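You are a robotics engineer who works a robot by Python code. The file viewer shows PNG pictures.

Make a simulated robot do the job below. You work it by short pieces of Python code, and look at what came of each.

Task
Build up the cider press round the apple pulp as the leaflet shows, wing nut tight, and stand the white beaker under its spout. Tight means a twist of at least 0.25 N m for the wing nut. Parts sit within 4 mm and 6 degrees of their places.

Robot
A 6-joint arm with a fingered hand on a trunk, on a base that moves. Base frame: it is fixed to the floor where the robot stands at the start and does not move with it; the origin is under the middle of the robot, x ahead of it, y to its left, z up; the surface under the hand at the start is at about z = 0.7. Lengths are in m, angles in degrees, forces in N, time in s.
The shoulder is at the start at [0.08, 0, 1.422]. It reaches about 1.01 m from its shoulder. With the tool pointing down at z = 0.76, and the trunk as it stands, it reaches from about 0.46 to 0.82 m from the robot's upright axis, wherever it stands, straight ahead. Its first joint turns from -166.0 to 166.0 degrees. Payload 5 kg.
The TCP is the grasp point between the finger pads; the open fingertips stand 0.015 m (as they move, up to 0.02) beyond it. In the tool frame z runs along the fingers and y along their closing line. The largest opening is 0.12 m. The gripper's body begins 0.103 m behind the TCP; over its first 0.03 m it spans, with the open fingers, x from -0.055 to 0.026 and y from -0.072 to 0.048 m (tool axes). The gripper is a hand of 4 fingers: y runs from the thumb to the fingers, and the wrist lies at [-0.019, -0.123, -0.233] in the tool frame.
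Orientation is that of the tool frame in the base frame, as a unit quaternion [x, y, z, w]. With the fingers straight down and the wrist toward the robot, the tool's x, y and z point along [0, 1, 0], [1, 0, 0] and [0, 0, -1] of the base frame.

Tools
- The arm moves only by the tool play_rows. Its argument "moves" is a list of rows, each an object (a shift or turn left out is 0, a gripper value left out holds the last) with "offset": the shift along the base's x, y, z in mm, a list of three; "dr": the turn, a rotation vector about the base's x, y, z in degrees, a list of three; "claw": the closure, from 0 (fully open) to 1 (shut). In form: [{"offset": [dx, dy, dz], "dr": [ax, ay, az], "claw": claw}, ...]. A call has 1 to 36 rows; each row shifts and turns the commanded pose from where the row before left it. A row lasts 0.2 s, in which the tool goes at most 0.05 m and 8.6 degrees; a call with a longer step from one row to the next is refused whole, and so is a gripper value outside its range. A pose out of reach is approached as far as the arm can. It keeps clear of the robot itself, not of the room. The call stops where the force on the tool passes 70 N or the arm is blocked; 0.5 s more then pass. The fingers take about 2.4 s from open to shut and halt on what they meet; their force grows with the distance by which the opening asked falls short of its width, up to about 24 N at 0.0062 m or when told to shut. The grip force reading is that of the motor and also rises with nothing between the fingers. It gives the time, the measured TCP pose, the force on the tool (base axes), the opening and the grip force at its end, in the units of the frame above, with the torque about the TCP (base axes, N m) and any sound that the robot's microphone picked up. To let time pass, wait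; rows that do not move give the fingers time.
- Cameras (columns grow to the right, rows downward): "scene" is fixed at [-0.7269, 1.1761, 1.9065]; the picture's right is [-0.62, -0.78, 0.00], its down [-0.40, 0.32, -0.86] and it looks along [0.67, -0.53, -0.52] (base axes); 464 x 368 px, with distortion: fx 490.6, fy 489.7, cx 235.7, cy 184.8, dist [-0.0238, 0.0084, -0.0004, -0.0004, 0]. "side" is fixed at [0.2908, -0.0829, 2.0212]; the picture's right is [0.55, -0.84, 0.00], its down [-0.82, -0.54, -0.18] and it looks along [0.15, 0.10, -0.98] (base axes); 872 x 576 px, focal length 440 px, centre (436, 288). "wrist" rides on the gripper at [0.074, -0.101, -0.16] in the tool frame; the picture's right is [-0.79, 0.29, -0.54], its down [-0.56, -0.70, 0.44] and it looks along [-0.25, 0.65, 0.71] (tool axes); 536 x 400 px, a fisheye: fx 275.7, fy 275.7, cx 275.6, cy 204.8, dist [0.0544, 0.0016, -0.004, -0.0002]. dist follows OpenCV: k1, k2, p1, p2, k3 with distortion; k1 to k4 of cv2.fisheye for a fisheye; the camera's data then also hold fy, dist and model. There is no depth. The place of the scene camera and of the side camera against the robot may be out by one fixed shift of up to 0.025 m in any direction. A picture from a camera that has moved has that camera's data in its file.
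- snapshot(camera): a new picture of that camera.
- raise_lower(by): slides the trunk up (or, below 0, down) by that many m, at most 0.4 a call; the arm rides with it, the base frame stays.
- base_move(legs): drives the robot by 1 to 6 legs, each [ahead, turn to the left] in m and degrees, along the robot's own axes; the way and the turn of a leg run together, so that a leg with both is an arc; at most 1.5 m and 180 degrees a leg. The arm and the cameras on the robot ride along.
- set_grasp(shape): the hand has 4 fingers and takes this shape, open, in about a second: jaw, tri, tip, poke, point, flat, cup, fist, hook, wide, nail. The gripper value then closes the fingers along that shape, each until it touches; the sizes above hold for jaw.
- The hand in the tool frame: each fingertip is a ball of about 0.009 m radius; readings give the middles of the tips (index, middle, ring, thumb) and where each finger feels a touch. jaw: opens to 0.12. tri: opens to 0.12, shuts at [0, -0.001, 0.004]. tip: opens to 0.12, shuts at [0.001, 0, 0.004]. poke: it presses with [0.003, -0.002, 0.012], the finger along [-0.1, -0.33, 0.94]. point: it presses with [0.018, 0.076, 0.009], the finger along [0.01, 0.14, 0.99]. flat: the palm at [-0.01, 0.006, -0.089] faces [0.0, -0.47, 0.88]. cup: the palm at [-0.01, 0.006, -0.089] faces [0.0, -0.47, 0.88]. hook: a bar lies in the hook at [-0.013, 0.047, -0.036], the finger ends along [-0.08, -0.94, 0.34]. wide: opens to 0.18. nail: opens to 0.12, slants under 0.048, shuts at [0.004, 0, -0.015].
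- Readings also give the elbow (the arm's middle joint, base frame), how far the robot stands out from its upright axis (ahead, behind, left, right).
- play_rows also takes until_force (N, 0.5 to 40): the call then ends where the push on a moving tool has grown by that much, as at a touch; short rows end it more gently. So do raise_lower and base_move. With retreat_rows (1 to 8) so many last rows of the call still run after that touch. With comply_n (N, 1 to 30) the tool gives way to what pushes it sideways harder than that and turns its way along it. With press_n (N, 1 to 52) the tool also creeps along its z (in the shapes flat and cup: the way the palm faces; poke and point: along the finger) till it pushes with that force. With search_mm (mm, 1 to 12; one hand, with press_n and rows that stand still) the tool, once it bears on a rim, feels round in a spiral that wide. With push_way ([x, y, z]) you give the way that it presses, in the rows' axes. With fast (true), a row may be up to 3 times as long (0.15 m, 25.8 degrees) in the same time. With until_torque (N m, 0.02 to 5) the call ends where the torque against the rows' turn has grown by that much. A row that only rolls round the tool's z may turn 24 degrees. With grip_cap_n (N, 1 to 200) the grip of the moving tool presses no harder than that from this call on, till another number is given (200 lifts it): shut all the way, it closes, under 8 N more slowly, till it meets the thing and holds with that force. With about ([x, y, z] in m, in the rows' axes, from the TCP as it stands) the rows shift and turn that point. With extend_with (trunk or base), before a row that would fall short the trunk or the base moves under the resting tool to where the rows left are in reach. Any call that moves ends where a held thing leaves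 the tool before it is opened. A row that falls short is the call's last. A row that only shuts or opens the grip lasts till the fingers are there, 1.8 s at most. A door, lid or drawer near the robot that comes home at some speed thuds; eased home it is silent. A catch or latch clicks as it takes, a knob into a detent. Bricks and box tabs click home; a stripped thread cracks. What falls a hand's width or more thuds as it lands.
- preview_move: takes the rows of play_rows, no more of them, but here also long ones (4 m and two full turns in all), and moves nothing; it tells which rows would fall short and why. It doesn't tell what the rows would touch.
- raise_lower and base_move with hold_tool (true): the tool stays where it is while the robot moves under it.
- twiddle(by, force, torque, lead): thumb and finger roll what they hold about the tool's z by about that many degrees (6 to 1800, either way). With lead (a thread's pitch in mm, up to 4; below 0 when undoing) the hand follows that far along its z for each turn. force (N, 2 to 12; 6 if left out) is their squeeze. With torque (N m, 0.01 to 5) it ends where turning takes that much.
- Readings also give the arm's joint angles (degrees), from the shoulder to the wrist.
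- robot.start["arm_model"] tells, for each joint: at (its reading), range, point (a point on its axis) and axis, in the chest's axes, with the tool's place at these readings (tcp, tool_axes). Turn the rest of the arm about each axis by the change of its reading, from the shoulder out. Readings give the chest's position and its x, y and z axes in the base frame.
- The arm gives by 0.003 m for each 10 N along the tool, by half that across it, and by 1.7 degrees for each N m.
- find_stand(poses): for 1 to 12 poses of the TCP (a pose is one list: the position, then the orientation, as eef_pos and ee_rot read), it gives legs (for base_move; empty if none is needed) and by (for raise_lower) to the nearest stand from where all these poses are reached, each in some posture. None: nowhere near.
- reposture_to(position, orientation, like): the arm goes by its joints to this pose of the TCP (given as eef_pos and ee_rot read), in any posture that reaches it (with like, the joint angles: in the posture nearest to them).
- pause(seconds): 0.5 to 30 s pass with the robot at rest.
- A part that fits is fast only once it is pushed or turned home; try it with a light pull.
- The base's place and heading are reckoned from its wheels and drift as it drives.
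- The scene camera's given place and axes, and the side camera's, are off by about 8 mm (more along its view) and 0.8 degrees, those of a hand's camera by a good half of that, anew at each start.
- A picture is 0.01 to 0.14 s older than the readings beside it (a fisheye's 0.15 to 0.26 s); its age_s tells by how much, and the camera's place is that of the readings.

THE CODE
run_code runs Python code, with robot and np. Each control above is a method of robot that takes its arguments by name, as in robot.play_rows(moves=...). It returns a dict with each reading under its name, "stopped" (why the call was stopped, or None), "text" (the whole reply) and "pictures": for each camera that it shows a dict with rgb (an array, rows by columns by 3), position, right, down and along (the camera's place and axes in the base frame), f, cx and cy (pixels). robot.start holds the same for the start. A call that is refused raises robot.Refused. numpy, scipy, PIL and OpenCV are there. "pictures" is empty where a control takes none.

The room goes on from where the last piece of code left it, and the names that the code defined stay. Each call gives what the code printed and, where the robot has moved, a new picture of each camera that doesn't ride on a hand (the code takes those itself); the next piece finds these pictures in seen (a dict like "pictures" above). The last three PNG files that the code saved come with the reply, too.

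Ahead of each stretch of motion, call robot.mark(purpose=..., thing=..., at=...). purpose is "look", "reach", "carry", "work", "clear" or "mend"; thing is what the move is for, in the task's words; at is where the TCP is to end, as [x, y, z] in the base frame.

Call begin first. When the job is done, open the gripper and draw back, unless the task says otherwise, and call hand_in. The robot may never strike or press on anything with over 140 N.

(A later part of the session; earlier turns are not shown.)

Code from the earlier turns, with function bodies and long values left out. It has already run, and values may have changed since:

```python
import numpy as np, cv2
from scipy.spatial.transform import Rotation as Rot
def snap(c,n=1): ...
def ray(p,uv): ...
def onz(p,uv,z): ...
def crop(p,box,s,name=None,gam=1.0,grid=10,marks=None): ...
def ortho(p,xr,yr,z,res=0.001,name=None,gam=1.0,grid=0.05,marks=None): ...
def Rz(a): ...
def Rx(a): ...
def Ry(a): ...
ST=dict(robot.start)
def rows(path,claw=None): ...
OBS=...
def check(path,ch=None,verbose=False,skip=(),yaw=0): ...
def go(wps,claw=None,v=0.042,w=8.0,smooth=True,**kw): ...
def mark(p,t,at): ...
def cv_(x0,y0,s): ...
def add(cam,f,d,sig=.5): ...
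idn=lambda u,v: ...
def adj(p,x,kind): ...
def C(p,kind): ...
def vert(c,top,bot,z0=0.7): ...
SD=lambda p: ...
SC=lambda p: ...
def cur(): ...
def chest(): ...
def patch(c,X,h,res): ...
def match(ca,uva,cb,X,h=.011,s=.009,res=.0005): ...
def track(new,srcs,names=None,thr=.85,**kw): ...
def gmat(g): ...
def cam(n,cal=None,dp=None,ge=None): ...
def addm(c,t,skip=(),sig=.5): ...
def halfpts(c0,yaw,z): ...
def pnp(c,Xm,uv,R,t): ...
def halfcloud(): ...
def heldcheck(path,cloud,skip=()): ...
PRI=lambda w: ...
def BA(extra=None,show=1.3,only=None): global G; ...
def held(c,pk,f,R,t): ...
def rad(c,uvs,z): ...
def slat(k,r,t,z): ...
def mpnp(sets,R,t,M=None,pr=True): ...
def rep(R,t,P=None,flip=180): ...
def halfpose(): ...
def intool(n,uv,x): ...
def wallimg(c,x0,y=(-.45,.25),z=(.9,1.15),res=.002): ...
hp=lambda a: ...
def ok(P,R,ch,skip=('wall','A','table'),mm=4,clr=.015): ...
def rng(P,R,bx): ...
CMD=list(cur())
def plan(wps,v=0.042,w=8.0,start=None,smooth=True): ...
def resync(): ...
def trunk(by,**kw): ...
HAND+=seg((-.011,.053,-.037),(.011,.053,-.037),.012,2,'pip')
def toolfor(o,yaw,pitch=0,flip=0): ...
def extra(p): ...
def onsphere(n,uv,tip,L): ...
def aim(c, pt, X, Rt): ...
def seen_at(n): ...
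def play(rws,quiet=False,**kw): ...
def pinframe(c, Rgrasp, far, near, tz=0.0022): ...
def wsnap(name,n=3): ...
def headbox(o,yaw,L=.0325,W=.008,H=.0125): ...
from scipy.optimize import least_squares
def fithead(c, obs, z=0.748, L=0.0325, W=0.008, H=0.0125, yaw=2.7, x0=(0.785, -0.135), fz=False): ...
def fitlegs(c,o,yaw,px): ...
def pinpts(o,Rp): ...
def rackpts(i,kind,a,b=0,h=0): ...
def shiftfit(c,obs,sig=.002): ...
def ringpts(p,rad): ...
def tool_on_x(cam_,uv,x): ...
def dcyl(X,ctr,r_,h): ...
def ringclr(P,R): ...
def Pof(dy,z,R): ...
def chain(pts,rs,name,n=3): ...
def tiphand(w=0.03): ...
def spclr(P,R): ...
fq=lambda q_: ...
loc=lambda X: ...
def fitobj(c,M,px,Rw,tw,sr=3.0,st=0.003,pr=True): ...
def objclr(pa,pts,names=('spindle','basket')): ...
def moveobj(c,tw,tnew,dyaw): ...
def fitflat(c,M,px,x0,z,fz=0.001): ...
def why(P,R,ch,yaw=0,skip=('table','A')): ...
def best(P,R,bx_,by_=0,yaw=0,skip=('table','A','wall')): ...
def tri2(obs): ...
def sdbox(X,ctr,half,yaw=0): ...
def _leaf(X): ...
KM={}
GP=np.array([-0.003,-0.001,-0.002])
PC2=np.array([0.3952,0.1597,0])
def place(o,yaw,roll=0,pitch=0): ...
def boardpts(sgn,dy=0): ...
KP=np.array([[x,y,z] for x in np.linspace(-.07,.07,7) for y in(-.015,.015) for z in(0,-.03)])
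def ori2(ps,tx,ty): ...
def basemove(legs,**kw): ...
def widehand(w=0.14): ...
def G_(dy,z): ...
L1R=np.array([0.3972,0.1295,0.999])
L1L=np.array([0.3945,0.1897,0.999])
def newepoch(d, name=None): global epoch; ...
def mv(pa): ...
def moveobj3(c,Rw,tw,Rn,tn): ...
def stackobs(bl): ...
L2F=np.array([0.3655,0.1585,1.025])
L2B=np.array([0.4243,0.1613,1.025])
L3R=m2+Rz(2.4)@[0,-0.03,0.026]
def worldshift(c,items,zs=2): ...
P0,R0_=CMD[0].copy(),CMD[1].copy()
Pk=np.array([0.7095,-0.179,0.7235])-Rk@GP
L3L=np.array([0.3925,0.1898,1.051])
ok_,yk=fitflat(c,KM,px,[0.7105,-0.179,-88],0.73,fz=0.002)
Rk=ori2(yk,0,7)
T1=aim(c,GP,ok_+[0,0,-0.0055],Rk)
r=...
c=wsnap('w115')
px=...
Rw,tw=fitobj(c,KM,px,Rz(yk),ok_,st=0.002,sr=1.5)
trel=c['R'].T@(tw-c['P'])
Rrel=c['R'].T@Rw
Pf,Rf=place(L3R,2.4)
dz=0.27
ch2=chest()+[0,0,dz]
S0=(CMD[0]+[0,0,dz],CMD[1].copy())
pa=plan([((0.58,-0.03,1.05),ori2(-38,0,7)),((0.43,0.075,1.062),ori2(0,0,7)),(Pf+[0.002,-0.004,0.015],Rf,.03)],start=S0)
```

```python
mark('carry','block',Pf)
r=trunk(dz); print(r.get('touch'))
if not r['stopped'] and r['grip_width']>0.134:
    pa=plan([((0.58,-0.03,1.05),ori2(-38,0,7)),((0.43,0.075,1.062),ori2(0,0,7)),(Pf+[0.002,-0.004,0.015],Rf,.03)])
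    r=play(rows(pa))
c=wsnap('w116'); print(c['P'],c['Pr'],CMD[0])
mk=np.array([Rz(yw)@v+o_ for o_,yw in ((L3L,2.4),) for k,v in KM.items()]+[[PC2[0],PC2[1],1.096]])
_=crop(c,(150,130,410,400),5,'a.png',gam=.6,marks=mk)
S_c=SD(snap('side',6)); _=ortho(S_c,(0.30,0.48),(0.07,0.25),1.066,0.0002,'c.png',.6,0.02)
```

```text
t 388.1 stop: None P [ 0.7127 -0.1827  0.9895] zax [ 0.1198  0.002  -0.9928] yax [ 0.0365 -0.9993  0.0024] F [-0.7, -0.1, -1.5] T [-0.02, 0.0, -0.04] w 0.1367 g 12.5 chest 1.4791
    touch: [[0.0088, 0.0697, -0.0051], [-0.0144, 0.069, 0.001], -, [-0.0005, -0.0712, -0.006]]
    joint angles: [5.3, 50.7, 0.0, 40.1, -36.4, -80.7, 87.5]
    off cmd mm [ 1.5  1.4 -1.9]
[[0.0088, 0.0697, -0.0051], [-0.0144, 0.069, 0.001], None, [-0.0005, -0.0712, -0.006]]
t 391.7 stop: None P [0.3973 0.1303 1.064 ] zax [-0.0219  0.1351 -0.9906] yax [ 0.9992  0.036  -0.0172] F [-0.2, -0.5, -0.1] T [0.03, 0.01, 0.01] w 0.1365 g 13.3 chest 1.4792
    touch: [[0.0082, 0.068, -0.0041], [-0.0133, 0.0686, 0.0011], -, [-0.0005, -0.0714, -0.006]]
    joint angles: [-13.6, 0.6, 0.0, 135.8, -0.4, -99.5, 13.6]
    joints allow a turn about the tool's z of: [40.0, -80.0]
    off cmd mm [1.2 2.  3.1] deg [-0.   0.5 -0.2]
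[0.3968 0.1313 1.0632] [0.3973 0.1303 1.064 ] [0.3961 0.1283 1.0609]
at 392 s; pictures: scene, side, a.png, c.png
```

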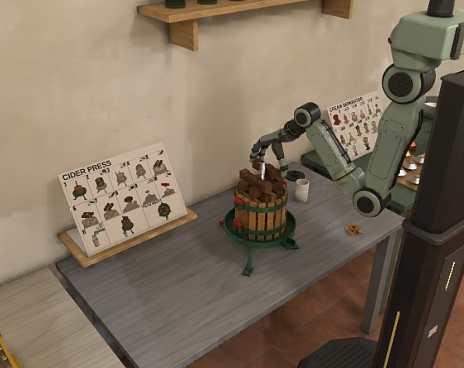

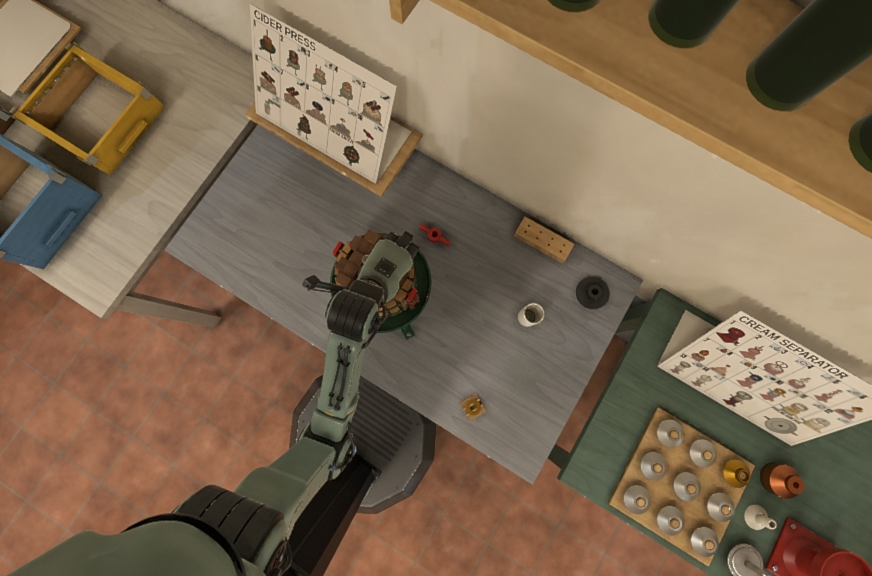

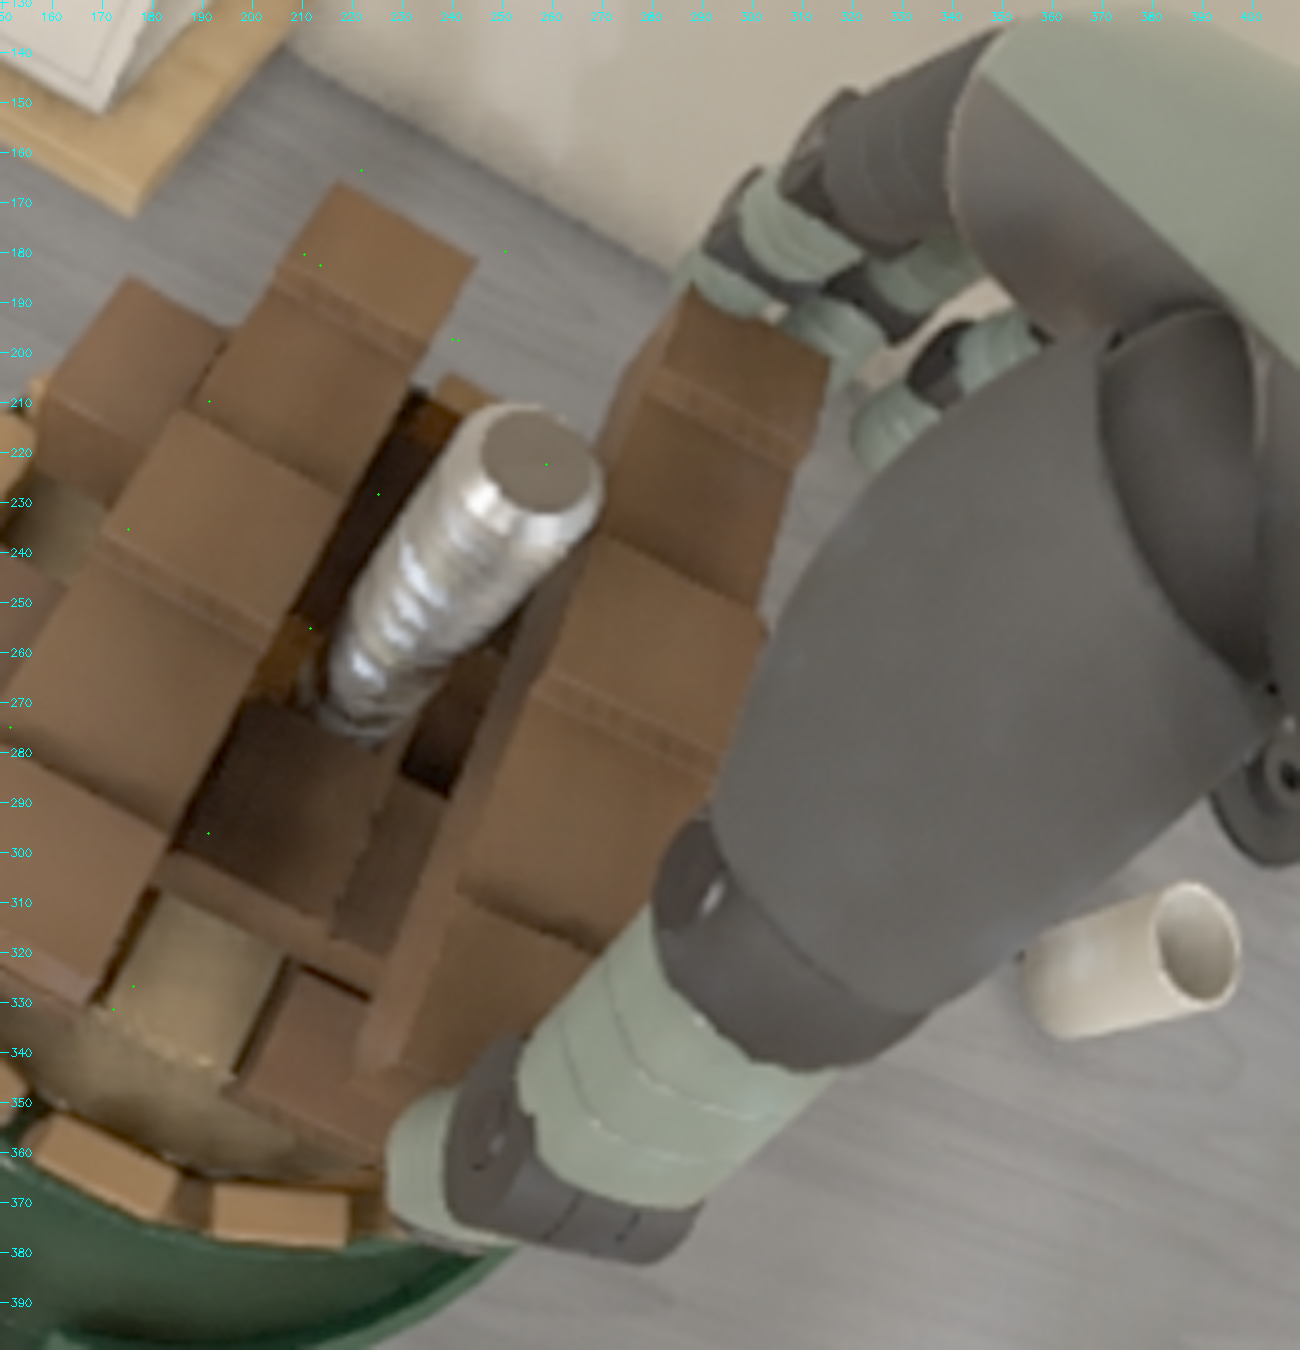

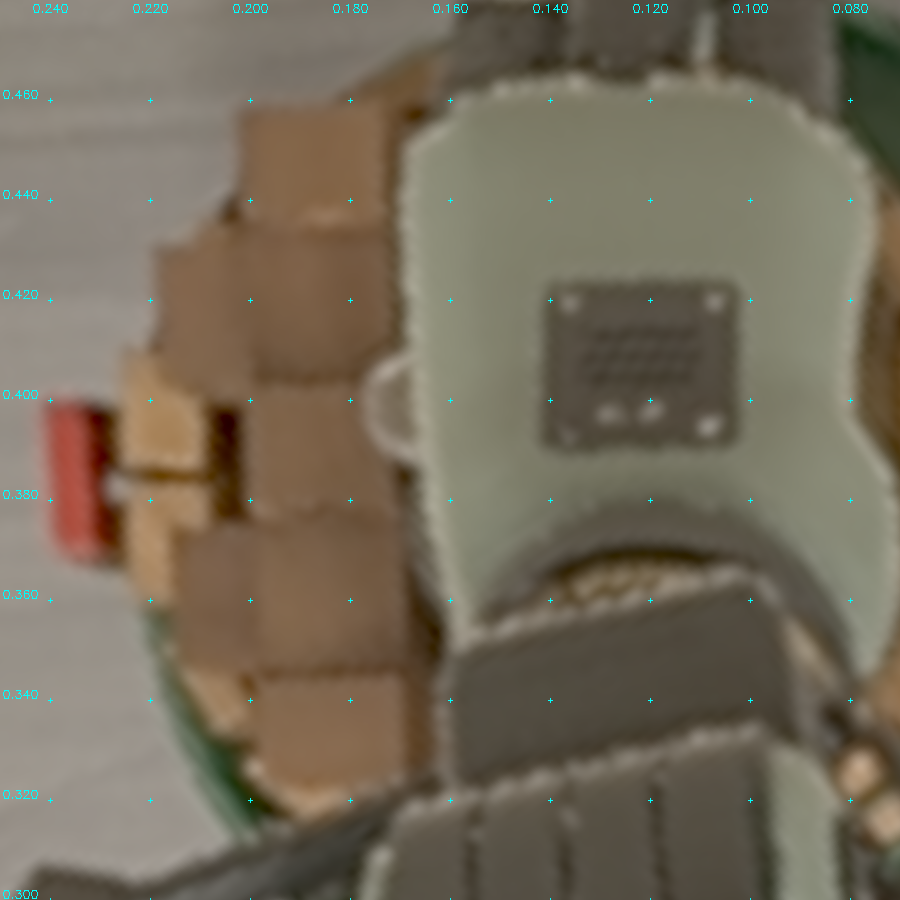

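```python
pL={'FL':(216.5,165.7),'FR':(245.1,181.5),'fL':(205.5,182.5),'fR':(235.1,198.1),'mL':(186.1,211.1),'mR':(218.9,229.1),'nL':(170.5,236.1),'nR':(204.5,255.5),'oR':(183.9,297.1),'NR':(168.5,328.1)}
sh,dyw=worldshift(c,[(L3L,2.4,pL),(L2B,92.2,{'FR':(175.1,184.5),'FL':(158.5,207.9)}),(L2F,92.2,{'nL':(215.5,315.1)})],zs=3)
oL_,yL_=fitflat(c,KM,pL,[0.3925,0.19,2.4],1.051,fz=0.003)
print('spindle',onz(c,(257,221.3),1.096+sh[2]),'L2F nL',onz(c,(215.5,315.1),1.025+sh[2]),Rz(92.2)@KM['nL']+L2F+sh)
px={'fL':(280.5,203.9),'fR':(311.5,218.5),'FR':(315.9,201.5),'mL':(269.1,236.1),'mR':(302.9,254.5),'nL':(258.5,263.1),'nR':(293.9,281.1),'oL':(241.9,307.5),'NL':(228.9,342.9),'NLb':(219.5,344.5)}
Rw,tw=fitobj(c,KM,px,c['R']@Rrel,c['P']+c['R']@trel,st=0.0015,sr=2)
print('to go',L3R+sh-tw)
```

```text
shift [-1.86  3.66 -3.02 -0.16] [ 0.2 -0.9  0.4 -0.4 -0.3 -0.9  0.6  0.7 -0.4 -0.3  0.3  0.3 -1.2  0.2  0.7  0.5  0.4 -0.5  0.7 -1.3  0.1  0.9 -0.6  0.8 -1.   0.9]
fit [ 0.3905  0.1935  2.1754 -0.003 ] [ 0.2 -0.7  0.3 -0.2 -0.4 -0.7  0.6  0.9 -0.5 -0.1  0.2  0.6 -1.4  0.4  0.5  0.8  0.2 -0.2  0.4 -1. ]
spindle [[0.3973 0.1606 1.093 ]] L2F nL [[0.3502 0.1485 1.022 ]] [0.3491 0.1488 1.022 ]
pos [0.3986 0.1288 1.0663] rpy [-1.14  0.36  3.16] res [ 0.2 -0.4 -0.1  1.3  0.3 -0.8 -0.4 -0.3 -0.2 -1.6 -0.3  1.2  1.   0.5 -0.1  0.7  0.6 -1.5 -0.9  0.6]
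to go [-0.0043  0.0048 -0.0183]
at 392 s; pictures: none, as the robot has not moved
```

```python
T1=moveobj3(c,Rw,tw,Rz(2.4)@Rx(-0.3)@Ry(0.1),tw+[-0.0035,0.004,-0.010])
pa=plan([T1],v=0.0045,smooth=False)
rw=rows(pa)+[{'offset':[0,0,-1.5]} for _ in range(8)]
r=play(rw,until_force=2.5)
c=wsnap('w117'); print(c['P'],c['Pr'],CMD[0])
_=crop(c,(150,130,410,400),5,'a.png',gam=.6)
_=crop(SC(snap('scene',6)),(225,130,305,220),10,'b.png',gam=.7)
```

```text
t 394.5 stop: stopped in row 11: the force on the tool changed by as much as was asked; the commanded pose now lies on the row's line, as far along as the tool got P [0.3926 0.1332 1.0413] zax [-0.0077  0.1494 -0.9887] yax [ 0.9995  0.0308 -0.0031] F [0.9, 1.2, 0.9] T [0.05, -0.09, 0.02] w 0.1365 g 10.8 chest 1.4798
    touch: [[0.0081, 0.0703, -0.0047], [-0.0134, 0.0683, 0.0015], -, [0.0005, -0.0714, -0.0048]]
    joint angles: [-14.2, -2.6, 0.0, 134.6, -0.6, -94.3, 14.9]
    joints allow a turn about the tool's z of: [40.0, -80.0]
    stopped in row 11: the force on the tool changed by as much as was asked; the commanded pose now lies on the row's line, as far along as the tool got
    off cmd mm [0. 0. 0.] deg [0. 0. 0.]
[0.3934 0.1348 1.0412] [0.3926 0.1332 1.0413] [0.3926 0.1332 1.0413]
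at 394 s; pictures: scene, side, a.png, b.png
```

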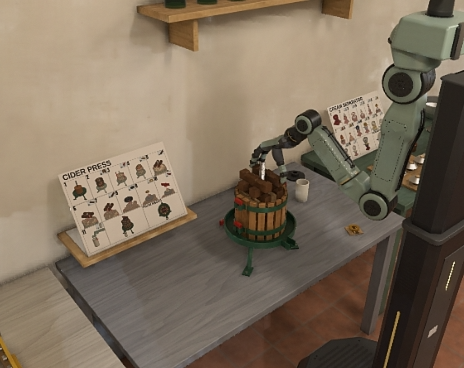

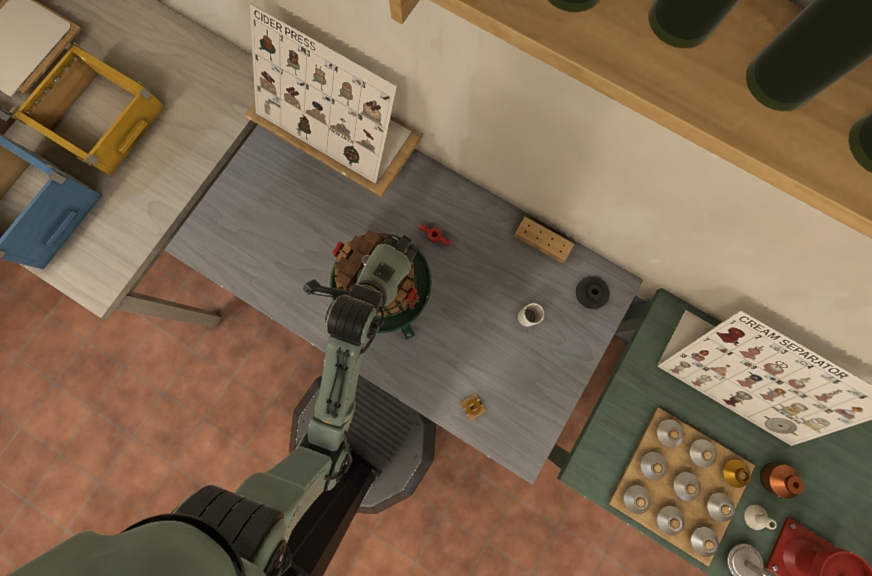

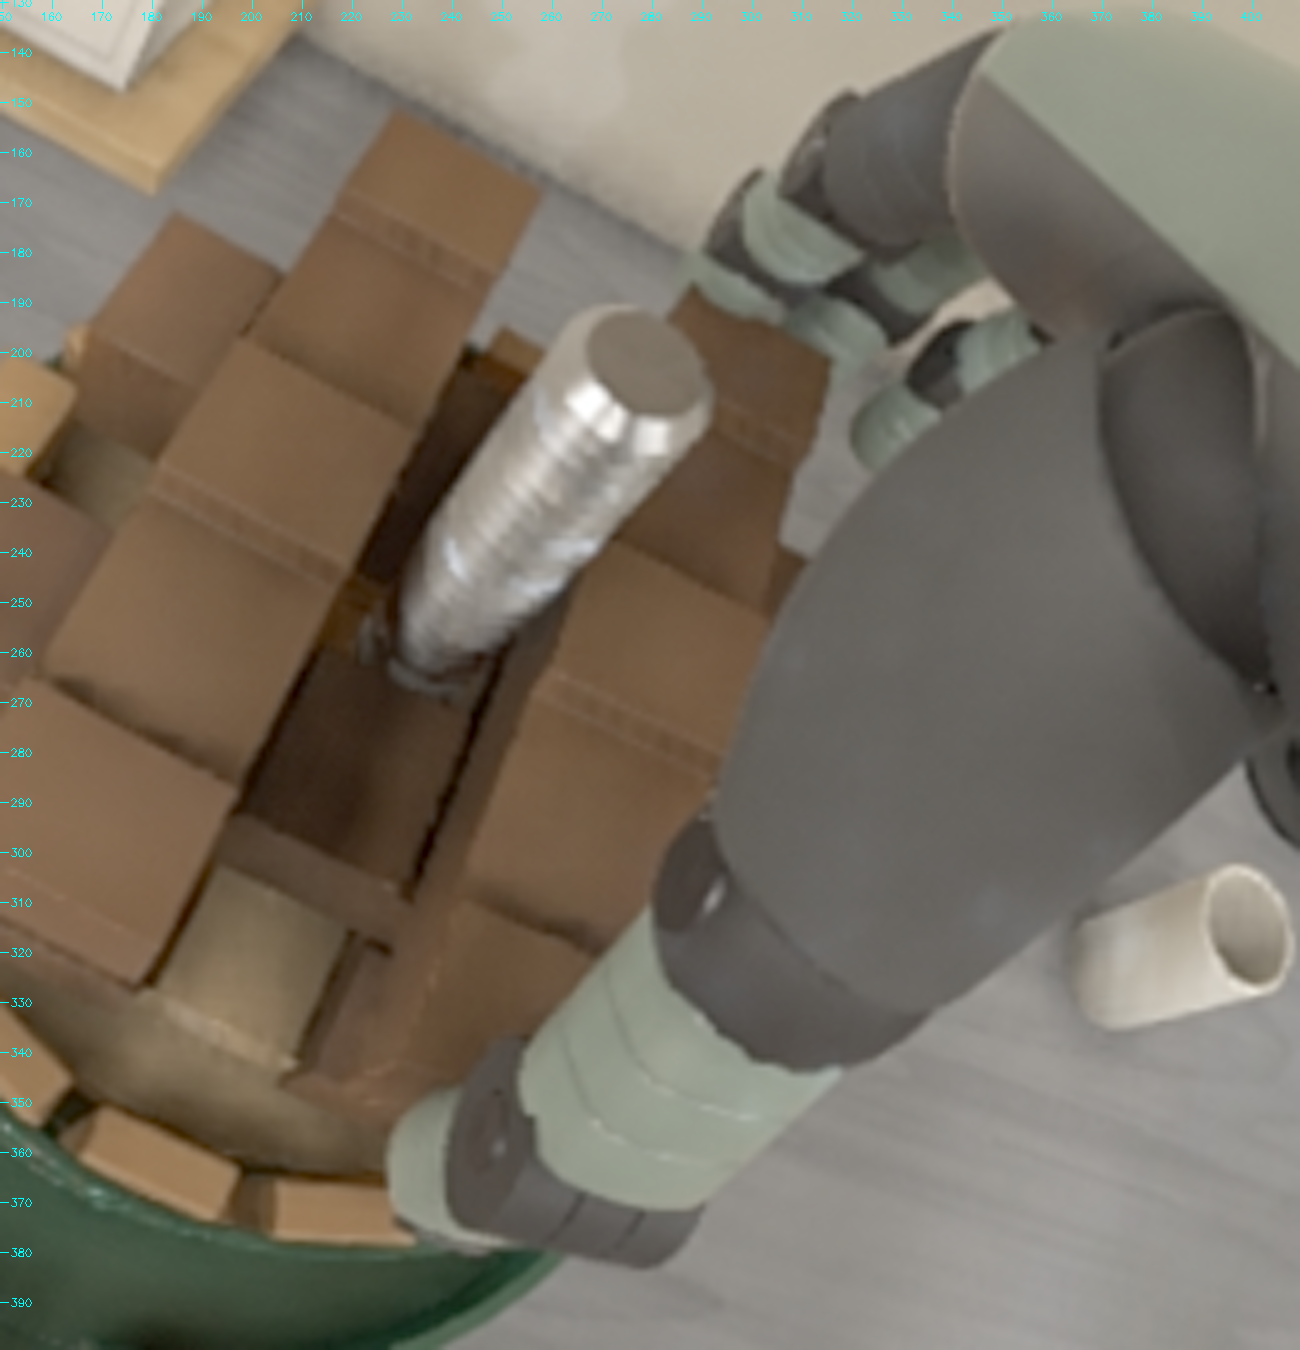

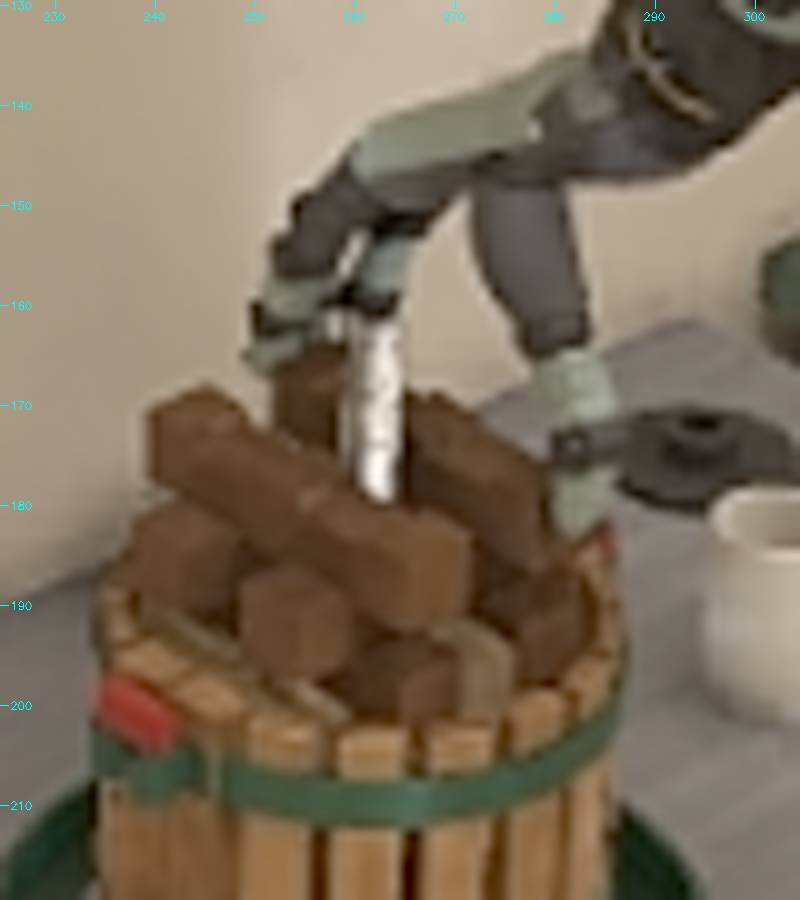

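```python
c116=seen_at('w116'); o116=oL_.copy()
pL={'FL':(229.1,151.1),'FR':(258.1,167.9),'fL':(217.5,168.5),'fR':(248.9,184.5),'mL':(198.1,197.1),'mR':(232.9,215.5),'nL':(181.5,223.1),'nR':(218.9,243.1),'oL':(156.5,265.5),'oR':(196.9,288.1),'NR':(179.5,323.1)}
oL_,yL_=fitflat(c,KM,pL,[0.3925,0.19,2.4],1.048,fz=0.003)
px={'FR':(316.1,201.5),'fR':(311.5,218.5),'mR':(302.9,254.9),'nL':(259.1,263.1),'nR':(293.9,281.1),'oL':(242.5,309.1),'NL':(229.5,343.9),'NLb':(218.5,345.1)}
oR_,yR_=fitflat(c,KM,px,[0.396,0.133,2.4],oL_[2],fz=0.001)
print(oR_-oL_)
# spindle axis from its outline, as a vertical cylinder
def cylfit(c,pts,x0):
    D=np.array([ray(c,u)[0] if np.ndim(ray(c,u))>1 else ray(c,u) for u in pts]); O=c['position']
    def res(p):
        n=np.c_[-D[:,1],D[:,0]]; n/=np.linalg.norm(n,axis=1)[:,None]
        return (np.abs(n@(p[:2]-O[:2]))-p[2])*1000
    s=least_squares(res,x0,x_scale=.001); return s.x,np.round(s.fun,2)
for z in (1.092,1.096,1.10): print(z,onz(c,(278.1,202.3),z)[0]-oL_,onz(c116,(257,221.3),z+o116[2]-oL_[2])[0]-o116)
```

```text
fit [ 0.391   0.1926  1.7629 -0.0003] [-0.5 -0.1  0.9  0.  -0.4 -0.9  0.8  1.  -0.8 -0.2  0.6  1.2 -1.3  0.2  0.4  1.3 -2.2 -0.6  0.7 -0.1  1.9 -1.7]
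fit [ 0.394   0.1325  2.7317 -0.0016] [ 0.2 -1.   0.   1.2  0.2 -2.  -0.8  1.3  1.5  0.8 -0.5 -0.2  0.1 -1.4 -0.3  1.2]
[ 0.0031 -0.06   -0.0016]
1.092 [ 0.0077 -0.033   0.0443] [ 0.0073 -0.0329  0.0443]
1.096 [ 0.0041 -0.0324  0.0483] [ 0.0045 -0.0324  0.0483]
1.1 [ 0.0006 -0.0317  0.0523] [ 0.0016 -0.032   0.0523]
at 394 s; pictures: none, as the robot has not moved
```

```python
r=play([{'offset':[1.2,0,0.3]},{}]); th0=np.array(r['fingertips'][3]); Pg=cur()[0]; print(th0)
mark('clear','block',CMD[0])
r=play([{'claw':0.12}]); th1=np.array(r['fingertips'][3]); print(th1,r.get('touch'))
BL=[(L1R,1.2),(L1L,1.8),(L2F,92.2),(L2B,92.2),(L3L-[0,0,.003],2.2),(L3R-[0,0,.003],2.4)]; OBS['stack']=stackobs(BL)
HAND[:]=widehand(0.157)
P0,R0_=CMD[0].copy(),CMD[1].copy()
pa=plan([(P0+[-0.002,0.06,-0.001],R0_,.025)]); check(pa)
if not r.get('touch'):
    mark('reach','block',pa[-1][0])
    r=play(rows(pa)); 
    c=wsnap('w118'); print(c['P'],c['Pr'],CMD[0])
    _=crop(c,(150,130,410,400),5,'a.png',gam=.6)
    S_c=SD(snap('side',6)); _=ortho(S_c,(0.30,0.48),(0.07,0.25),1.048,0.0002,'c.png',.6,0.02,marks=[Rz(2.2)@v+L3R for k,v in KM.items() if 'b' not in k])
```

```text
t 395.1 stop: None P [0.3933 0.1346 1.042 ] zax [-0.0099  0.1522 -0.9883] yax [ 0.9997  0.0226 -0.0065] F [0.1, -0.6, 0.1] T [0.04, -0.03, 0.01] w 0.1365 g 12.1 chest 1.4799
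    touch: [[0.008, 0.0694, -0.0038], [-0.0151, 0.0691, 0.0009], -, [0.0004, -0.0711, -0.0045]]
    joint angles: [-14.1, -2.5, 0.0, 134.5, -0.5, -94.5, 15.2]
    joints allow a turn about the tool's z of: [40.0, -80.0]
    off cmd mm [-0.5  1.4  0.4] deg [ 0.2  0.2 -0.5]
[ 0.0001 -0.0774 -0.0035]
t 396.5 stop: None P [0.3931 0.1347 1.0421] zax [-0.0099  0.1522 -0.9883] yax [ 0.9997  0.0226 -0.0065] F [0.2, 0.7, -0.5] T [0.03, -0.02, -0.03] w 0.1574 g 0.1 chest 1.4799
    mean force: [0.01, 0.0, -0.07]
    joint angles: [-14.1, -2.4, 0.0, 134.5, -0.5, -94.6, 15.2]
    joints allow a turn about the tool's z of: [40.0, -80.0]
    off cmd mm [-0.7  1.5  0.5] deg [ 0.2  0.2 -0.5]
[ 0.0005 -0.0894 -0.0095] None
rows 5 joint margin (np.float64(12.6), 0, array([-14.,  -3.,   0., 134.,  -1., -94.,  15.])) elbow (np.float64(0.099), np.float64(0.005), 0) {'spindle': (0.022, 'palm', 5), 'stack': (0.006, 'middle', 0)}
t 397.8 stop: None P [0.3895 0.195  1.0423] zax [-0.0099  0.1522 -0.9883] yax [ 0.9997  0.0226 -0.0065] F [0.4, 0.4, -0.3] T [-0.02, 0.01, 0.02] w 0.1577 g 0.1 chest 1.4799
    joint angles: [-25.1, -0.2, 0.0, 131.9, -7.3, -94.9, 23.4]
    joints allow a turn about the tool's z of: [40.0, -90.0]
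    off cmd mm [-2.3  1.8  1.7] deg [ 0.2  0.2 -0.5]
[0.3894 0.1953 1.0413] [0.3895 0.195  1.0423] [0.3918 0.1932 1.0406]
at 398 s; pictures: scene, side, a.png, c.png
```

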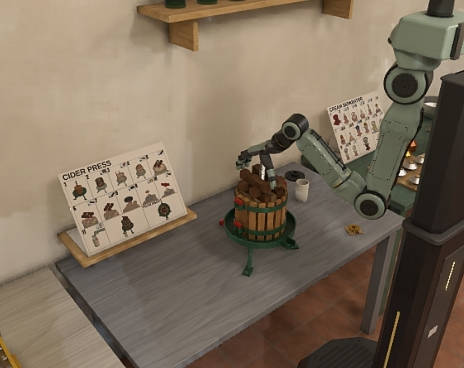

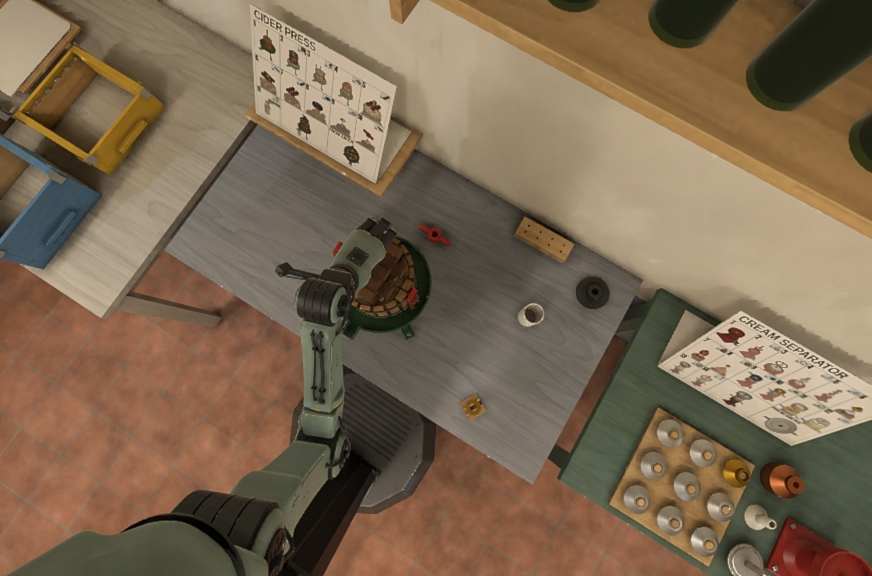

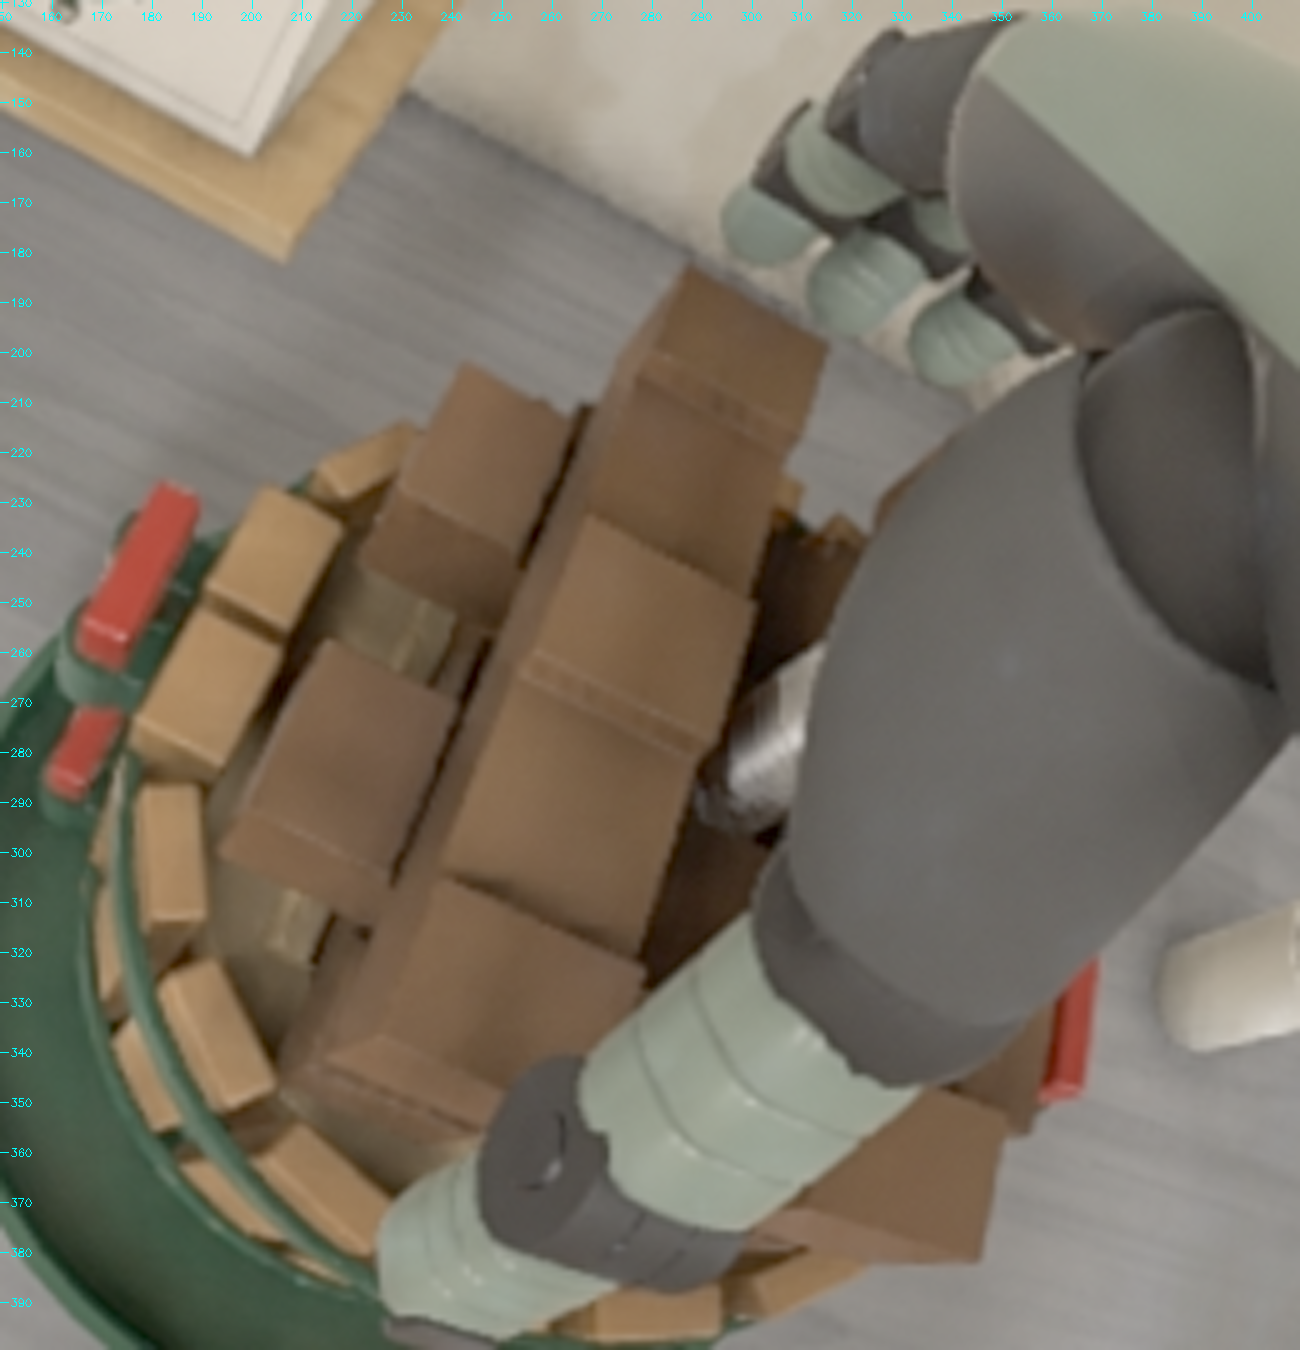

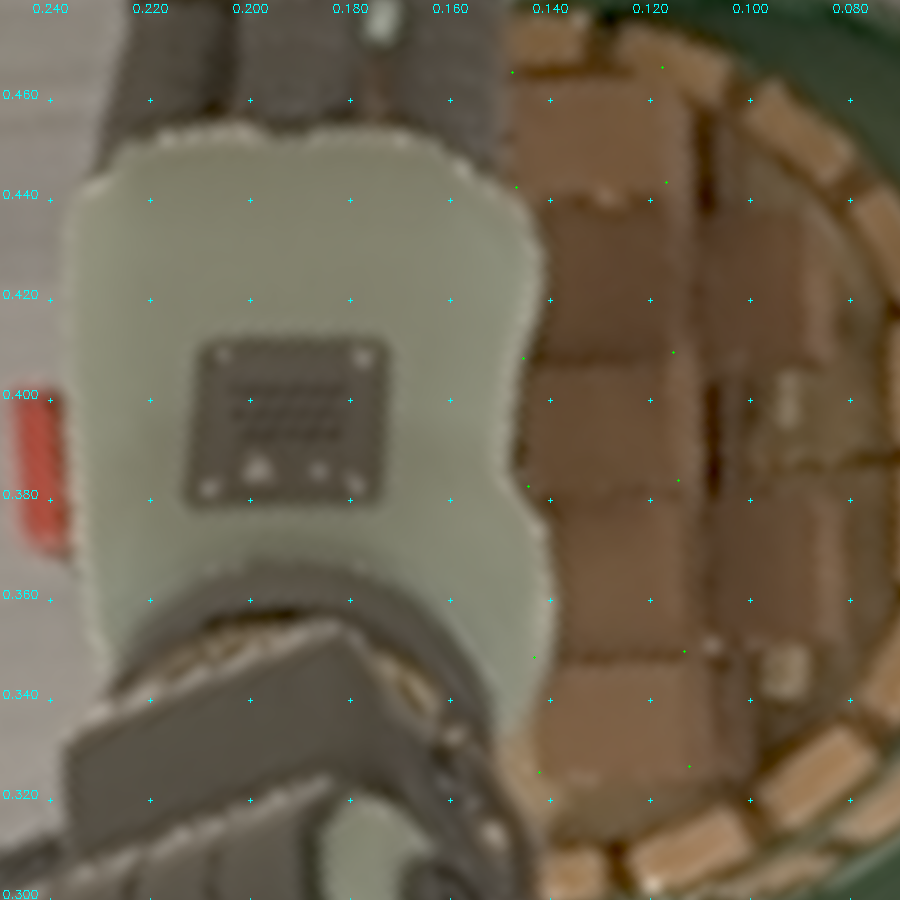

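```python
pL={'FL':(286.7,181.9),'FR':(315.5,198.9),'fL':(278.5,199.9),'fR':(309.5,216.9),'mL':(266.9,232.1),'mR':(300.9,249.9),'nL':(255.5,258.9),'nR':(291.9,277.5),'oL':(238.5,305.1),'oR':(279.1,323.5),'NL':(225.9,336.5),'NLb':(214.5,341.1)}
oL_,yL_=fitflat(c,KM,pL,[0.3925,0.19,2.4],1.048,fz=0.002)
sh,_=worldshift(c,[(L2B-[0,0,.003],92.2,{'FR':(243.1,201.5),'FL':(230.1,227.9)}),(L2F-[0,0,.003],92.2,{'FR':(215.5,257.1),'FL':(198.5,291.1)})],zs=1)
tc=c['P']+c['R']@np.array(ST['fingertips'][3]); loc=Rz(-yL_)@(tc-oL_); print('thumb in block frame',loc,'gap',-0.07-loc[0]-0.009)
gap=-0.07-loc[0]-0.009
d=Rz(2.2)@[gap+0.0024,0,0]; zz=-(loc[2]+0.004)
mark('work','block',CMD[0]+d+[0,0,zz])
rw=[{'offset':list((d*0.3+[0,0,zz*0.6])*1000)},{'offset':list((d*0.3+[0,0,zz*0.4])*1000)}]+[{'offset':list(d*0.4/3*1000)} for _ in range(3)]
print(rw)
r=play(rw,until_force=4)
c=wsnap('w119'); print(c['P'],c['Pr'],CMD[0])
_=crop(c,(150,130,410,400),5,'a.png',gam=.6)
```

```text
fit [ 0.392   0.1957  1.5588 -0.0021] [-0.3 -0.  -0.4 -0.8  0.8  0.2  0.5  0.1 -0.2 -0.1 -0.2 -0.2  0.1  1.3  0.6  0.8 -0.2 -1.1  0.1 -1.3 -0.7  0.6  0.1  0.3]
shift [-1.55  5.97  0.48 -1.03] [-0.1  0.4 -0.5 -0.1  0.2 -0.2  0.3 -0. ]
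thumb in block frame [-0.0919 -0.0009  0.0056] gap 0.012858299436773963
[{'offset': [np.float64(4.574115838397186), np.float64(0.17571980573372759), np.float64(-5.750370302220851)]}, {'offset': [np.float64(4.574115838397186), np.float64(0.17571980573372759), np.float64(-3.8335802014805673)]}, {'offset': [np.float64(2.0329403726209714), np.float64(0.07809769143721228), np.float64(0.0)]}, {'offset': [np.float64(2.0329403726209714), np.float64(0.07809769143721228), np.float64(0.0)]}, {'offset': [np.float64(2.0329403726209714), np.float64(0.07809769143721228), np.float64(0.0)]}]
t 399.3 stop: None P [0.4061 0.1955 1.0307] zax [-0.0129  0.1521 -0.9883] yax [ 0.9996  0.0256 -0.0091] F [-0.6, -0.8, 0.4] T [0.01, 0.04, 0.0] w 0.1584 g 0.1 chest 1.4799
    touch: [-, -, -, [-0.0008, -0.0763, -0.0163]]
    joint angles: [-24.0, 0.9, 0.0, 128.7, -6.5, -92.7, 22.8]
    joints allow a turn about the tool's z of: [40.0, -100.0]
    off cmd mm [-0.9  1.7 -0.3] deg [ 0.2  0.3 -0.3]
[0.4063 0.1954 1.0313] [0.4061 0.1955 1.0307] [0.407  0.1938 1.031 ]
at 399 s; pictures: scene, side, a.png
```

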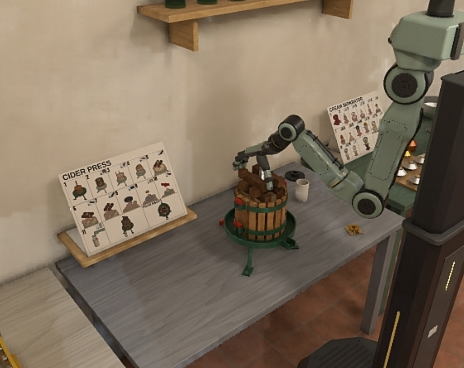

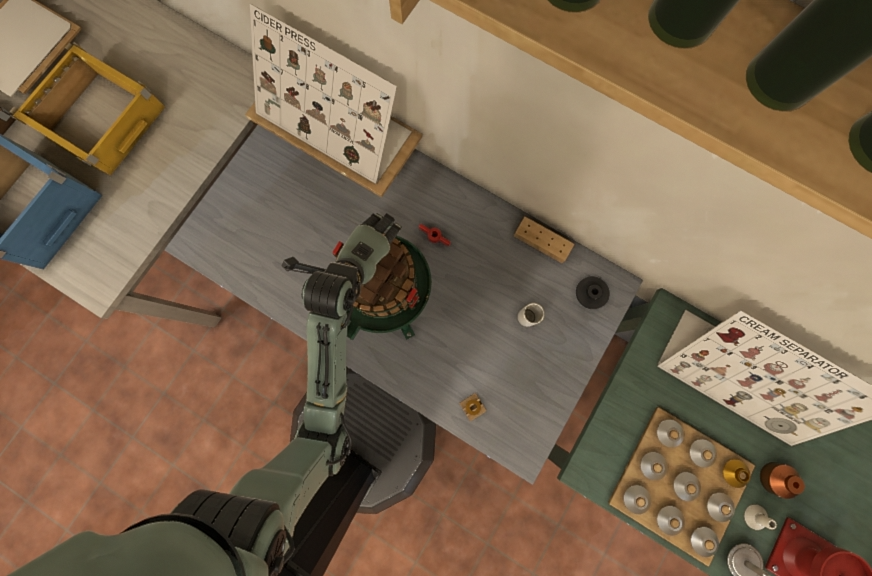

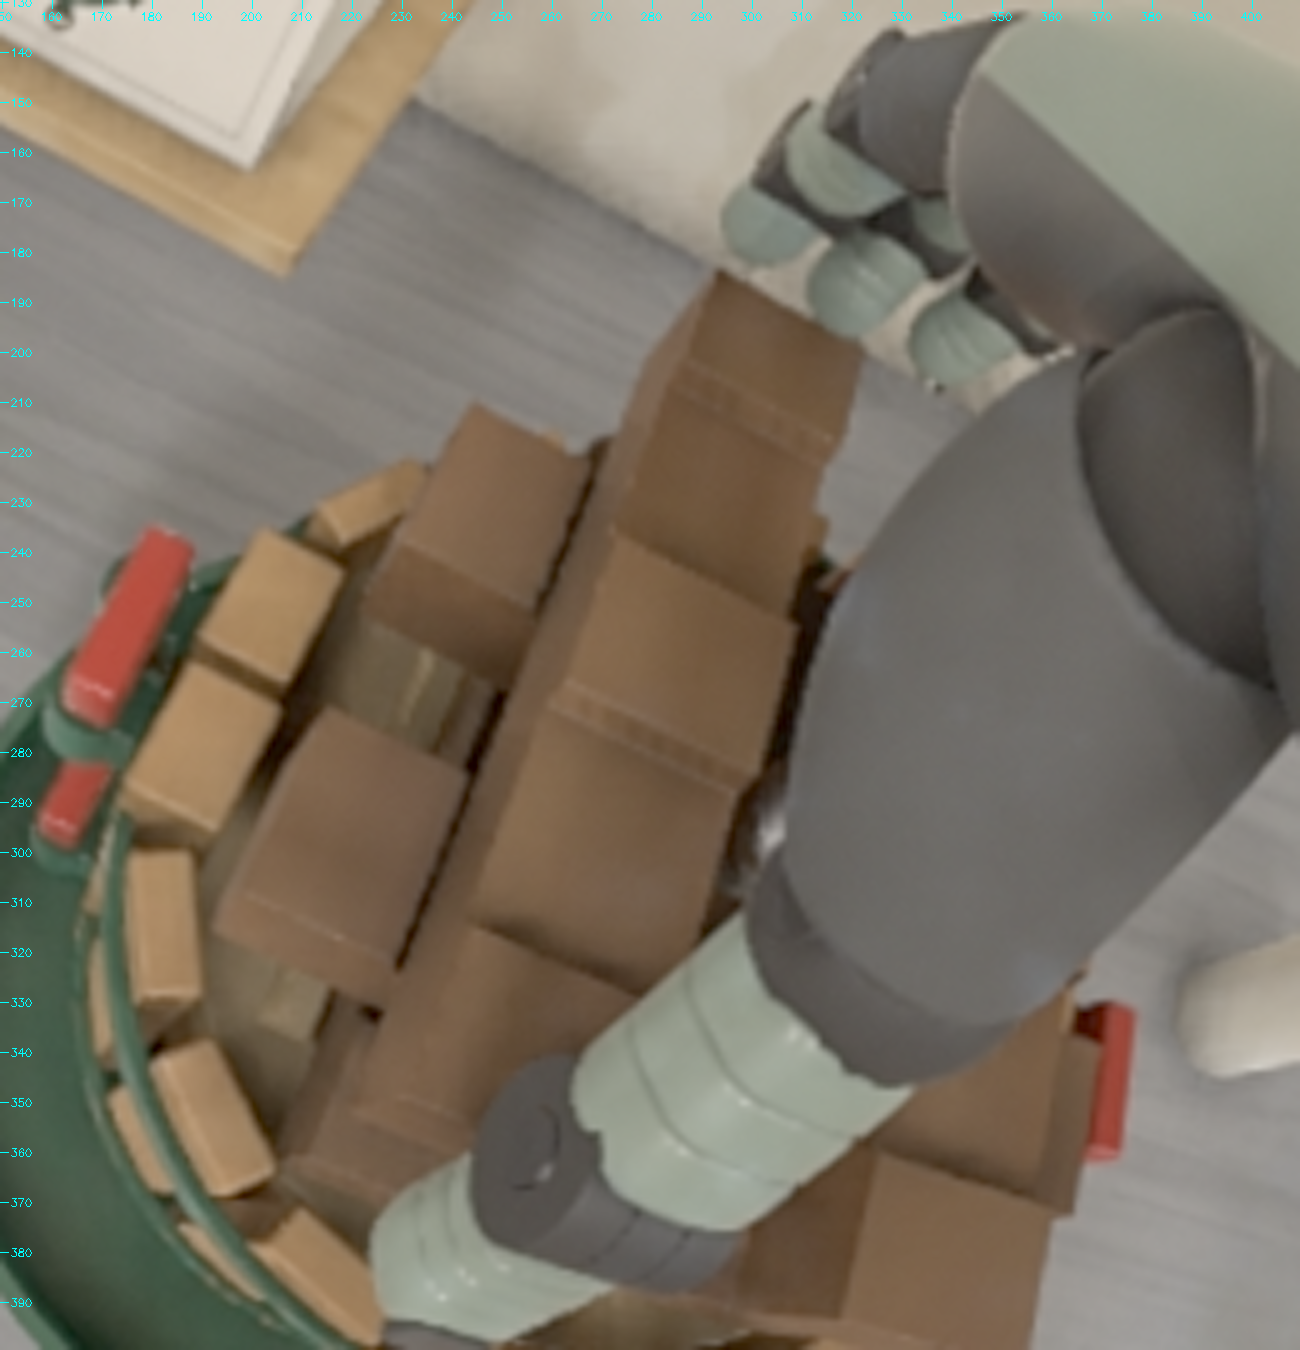

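```python
o118=oL_.copy()
sh118,_=worldshift(seen_at('w118'),[(L2B-[0,0,.003],92.2,{'FR':(243.1,201.5),'FL':(230.1,227.9)}),(L2F-[0,0,.003],92.2,{'FR':(215.5,257.1),'FL':(198.5,291.1)})],zs=.5)
pL={'FL':(293.1,183.5),'FR':(322.7,198.9),'fL':(285.5,200.5),'fR':(317.5,217.5),'mL':(273.9,235.1),'mR':(309.1,255.1),'nL':(262.1,265.5),'nR':(300.5,284.1),'oL':(245.5,314.5),'NL':(231.5,348.1),'NLb':(219.5,351.1)}
oL_,yL_=fitflat(c,KM,pL,[0.3925,0.19,2.4],1.047,fz=0.0005)
sh,_=worldshift(c,[(L2B-[0,0,.003],92.2,{'FR':(244.9,209.9),'FL':(231.5,239.1)}),(L2F-[0,0,.003],92.2,{'FR':(214.9,270.5),'FL':(197.5,307.5)})],zs=.5)
print(o118-sh118,oL_-sh)
```

```text
shift [-1.38  5.97  0.15 -1.03] [-0.2  0.5 -0.5 -0.1  0.2 -0.2  0.3 -0.1]
fit [ 0.402   0.1922  2.1192 -0.0007] [-0.3 -1.5  0.  -0.   0.3  0.7  0.5  1.3 -0.5  0.2  0.2 -1.4  0.2  0.1  0.8  0.2 -0.7 -1.5 -0.1  0.8 -0.1  0.8]
shift [ 1.23  1.82 -0.05 -1.18] [ 0.1  0.3 -0.8 -0.6  0.7 -0.1 -0.1  0.4]
[0.3933 0.1898 1.0458] [0.4008 0.1904 1.0463]
at 399 s; pictures: none, as the robot has not moved
```

```python
tgt=np.array([0.3946+sh[0]+0.0005-0.001,c['P'][1],1.0413]); d=tgt-c['P']; print(d)
mark('mend','block',CMD[0]+d)
rw=[{'offset':[d[0]*250,0,d[2]*600]},{'offset':[d[0]*350,0,d[2]*400]},{'offset':[d[0]*250,0,0],'claw':0.15},{'offset':[d[0]*150,0,0],'claw':0.18},{'claw':0.25}]
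r=play(rw,grip_cap_n=7)
c=wsnap('w120'); print(c['P'],c['Pr'],CMD[0])
_=crop(c,(150,130,410,400),5,'a.png',gam=.6)
```

```text
[-0.011  0.     0.01 ]
t 401.8 stop: None P [0.3954 0.1928 1.0438] zax [-0.0087  0.1508 -0.9885] yax [ 0.9997  0.0253 -0.0049] F [0.2, 0.2, 1.6] T [0.02, 0.03, -0.04] w 0.137 g 7.0 chest 1.4799
    touch: [[0.0082, 0.0702, -0.0041], [-0.0141, 0.0703, 0.0003], -, [0.0001, -0.0703, -0.0036]]
    joint angles: [-24.4, 0.5, 0.0, 131.4, -6.8, -94.8, 22.9]
    joints allow a turn about the tool's z of: [40.0, -90.0]
    off cmd mm [-0.7 -1.   2.8] deg [ 0.1  0.1 -0.3]
[0.3947 0.195  1.0426] [0.3954 0.1928 1.0438] [0.3961 0.1938 1.041 ]
at 402 s; pictures: scene, side, a.png
```

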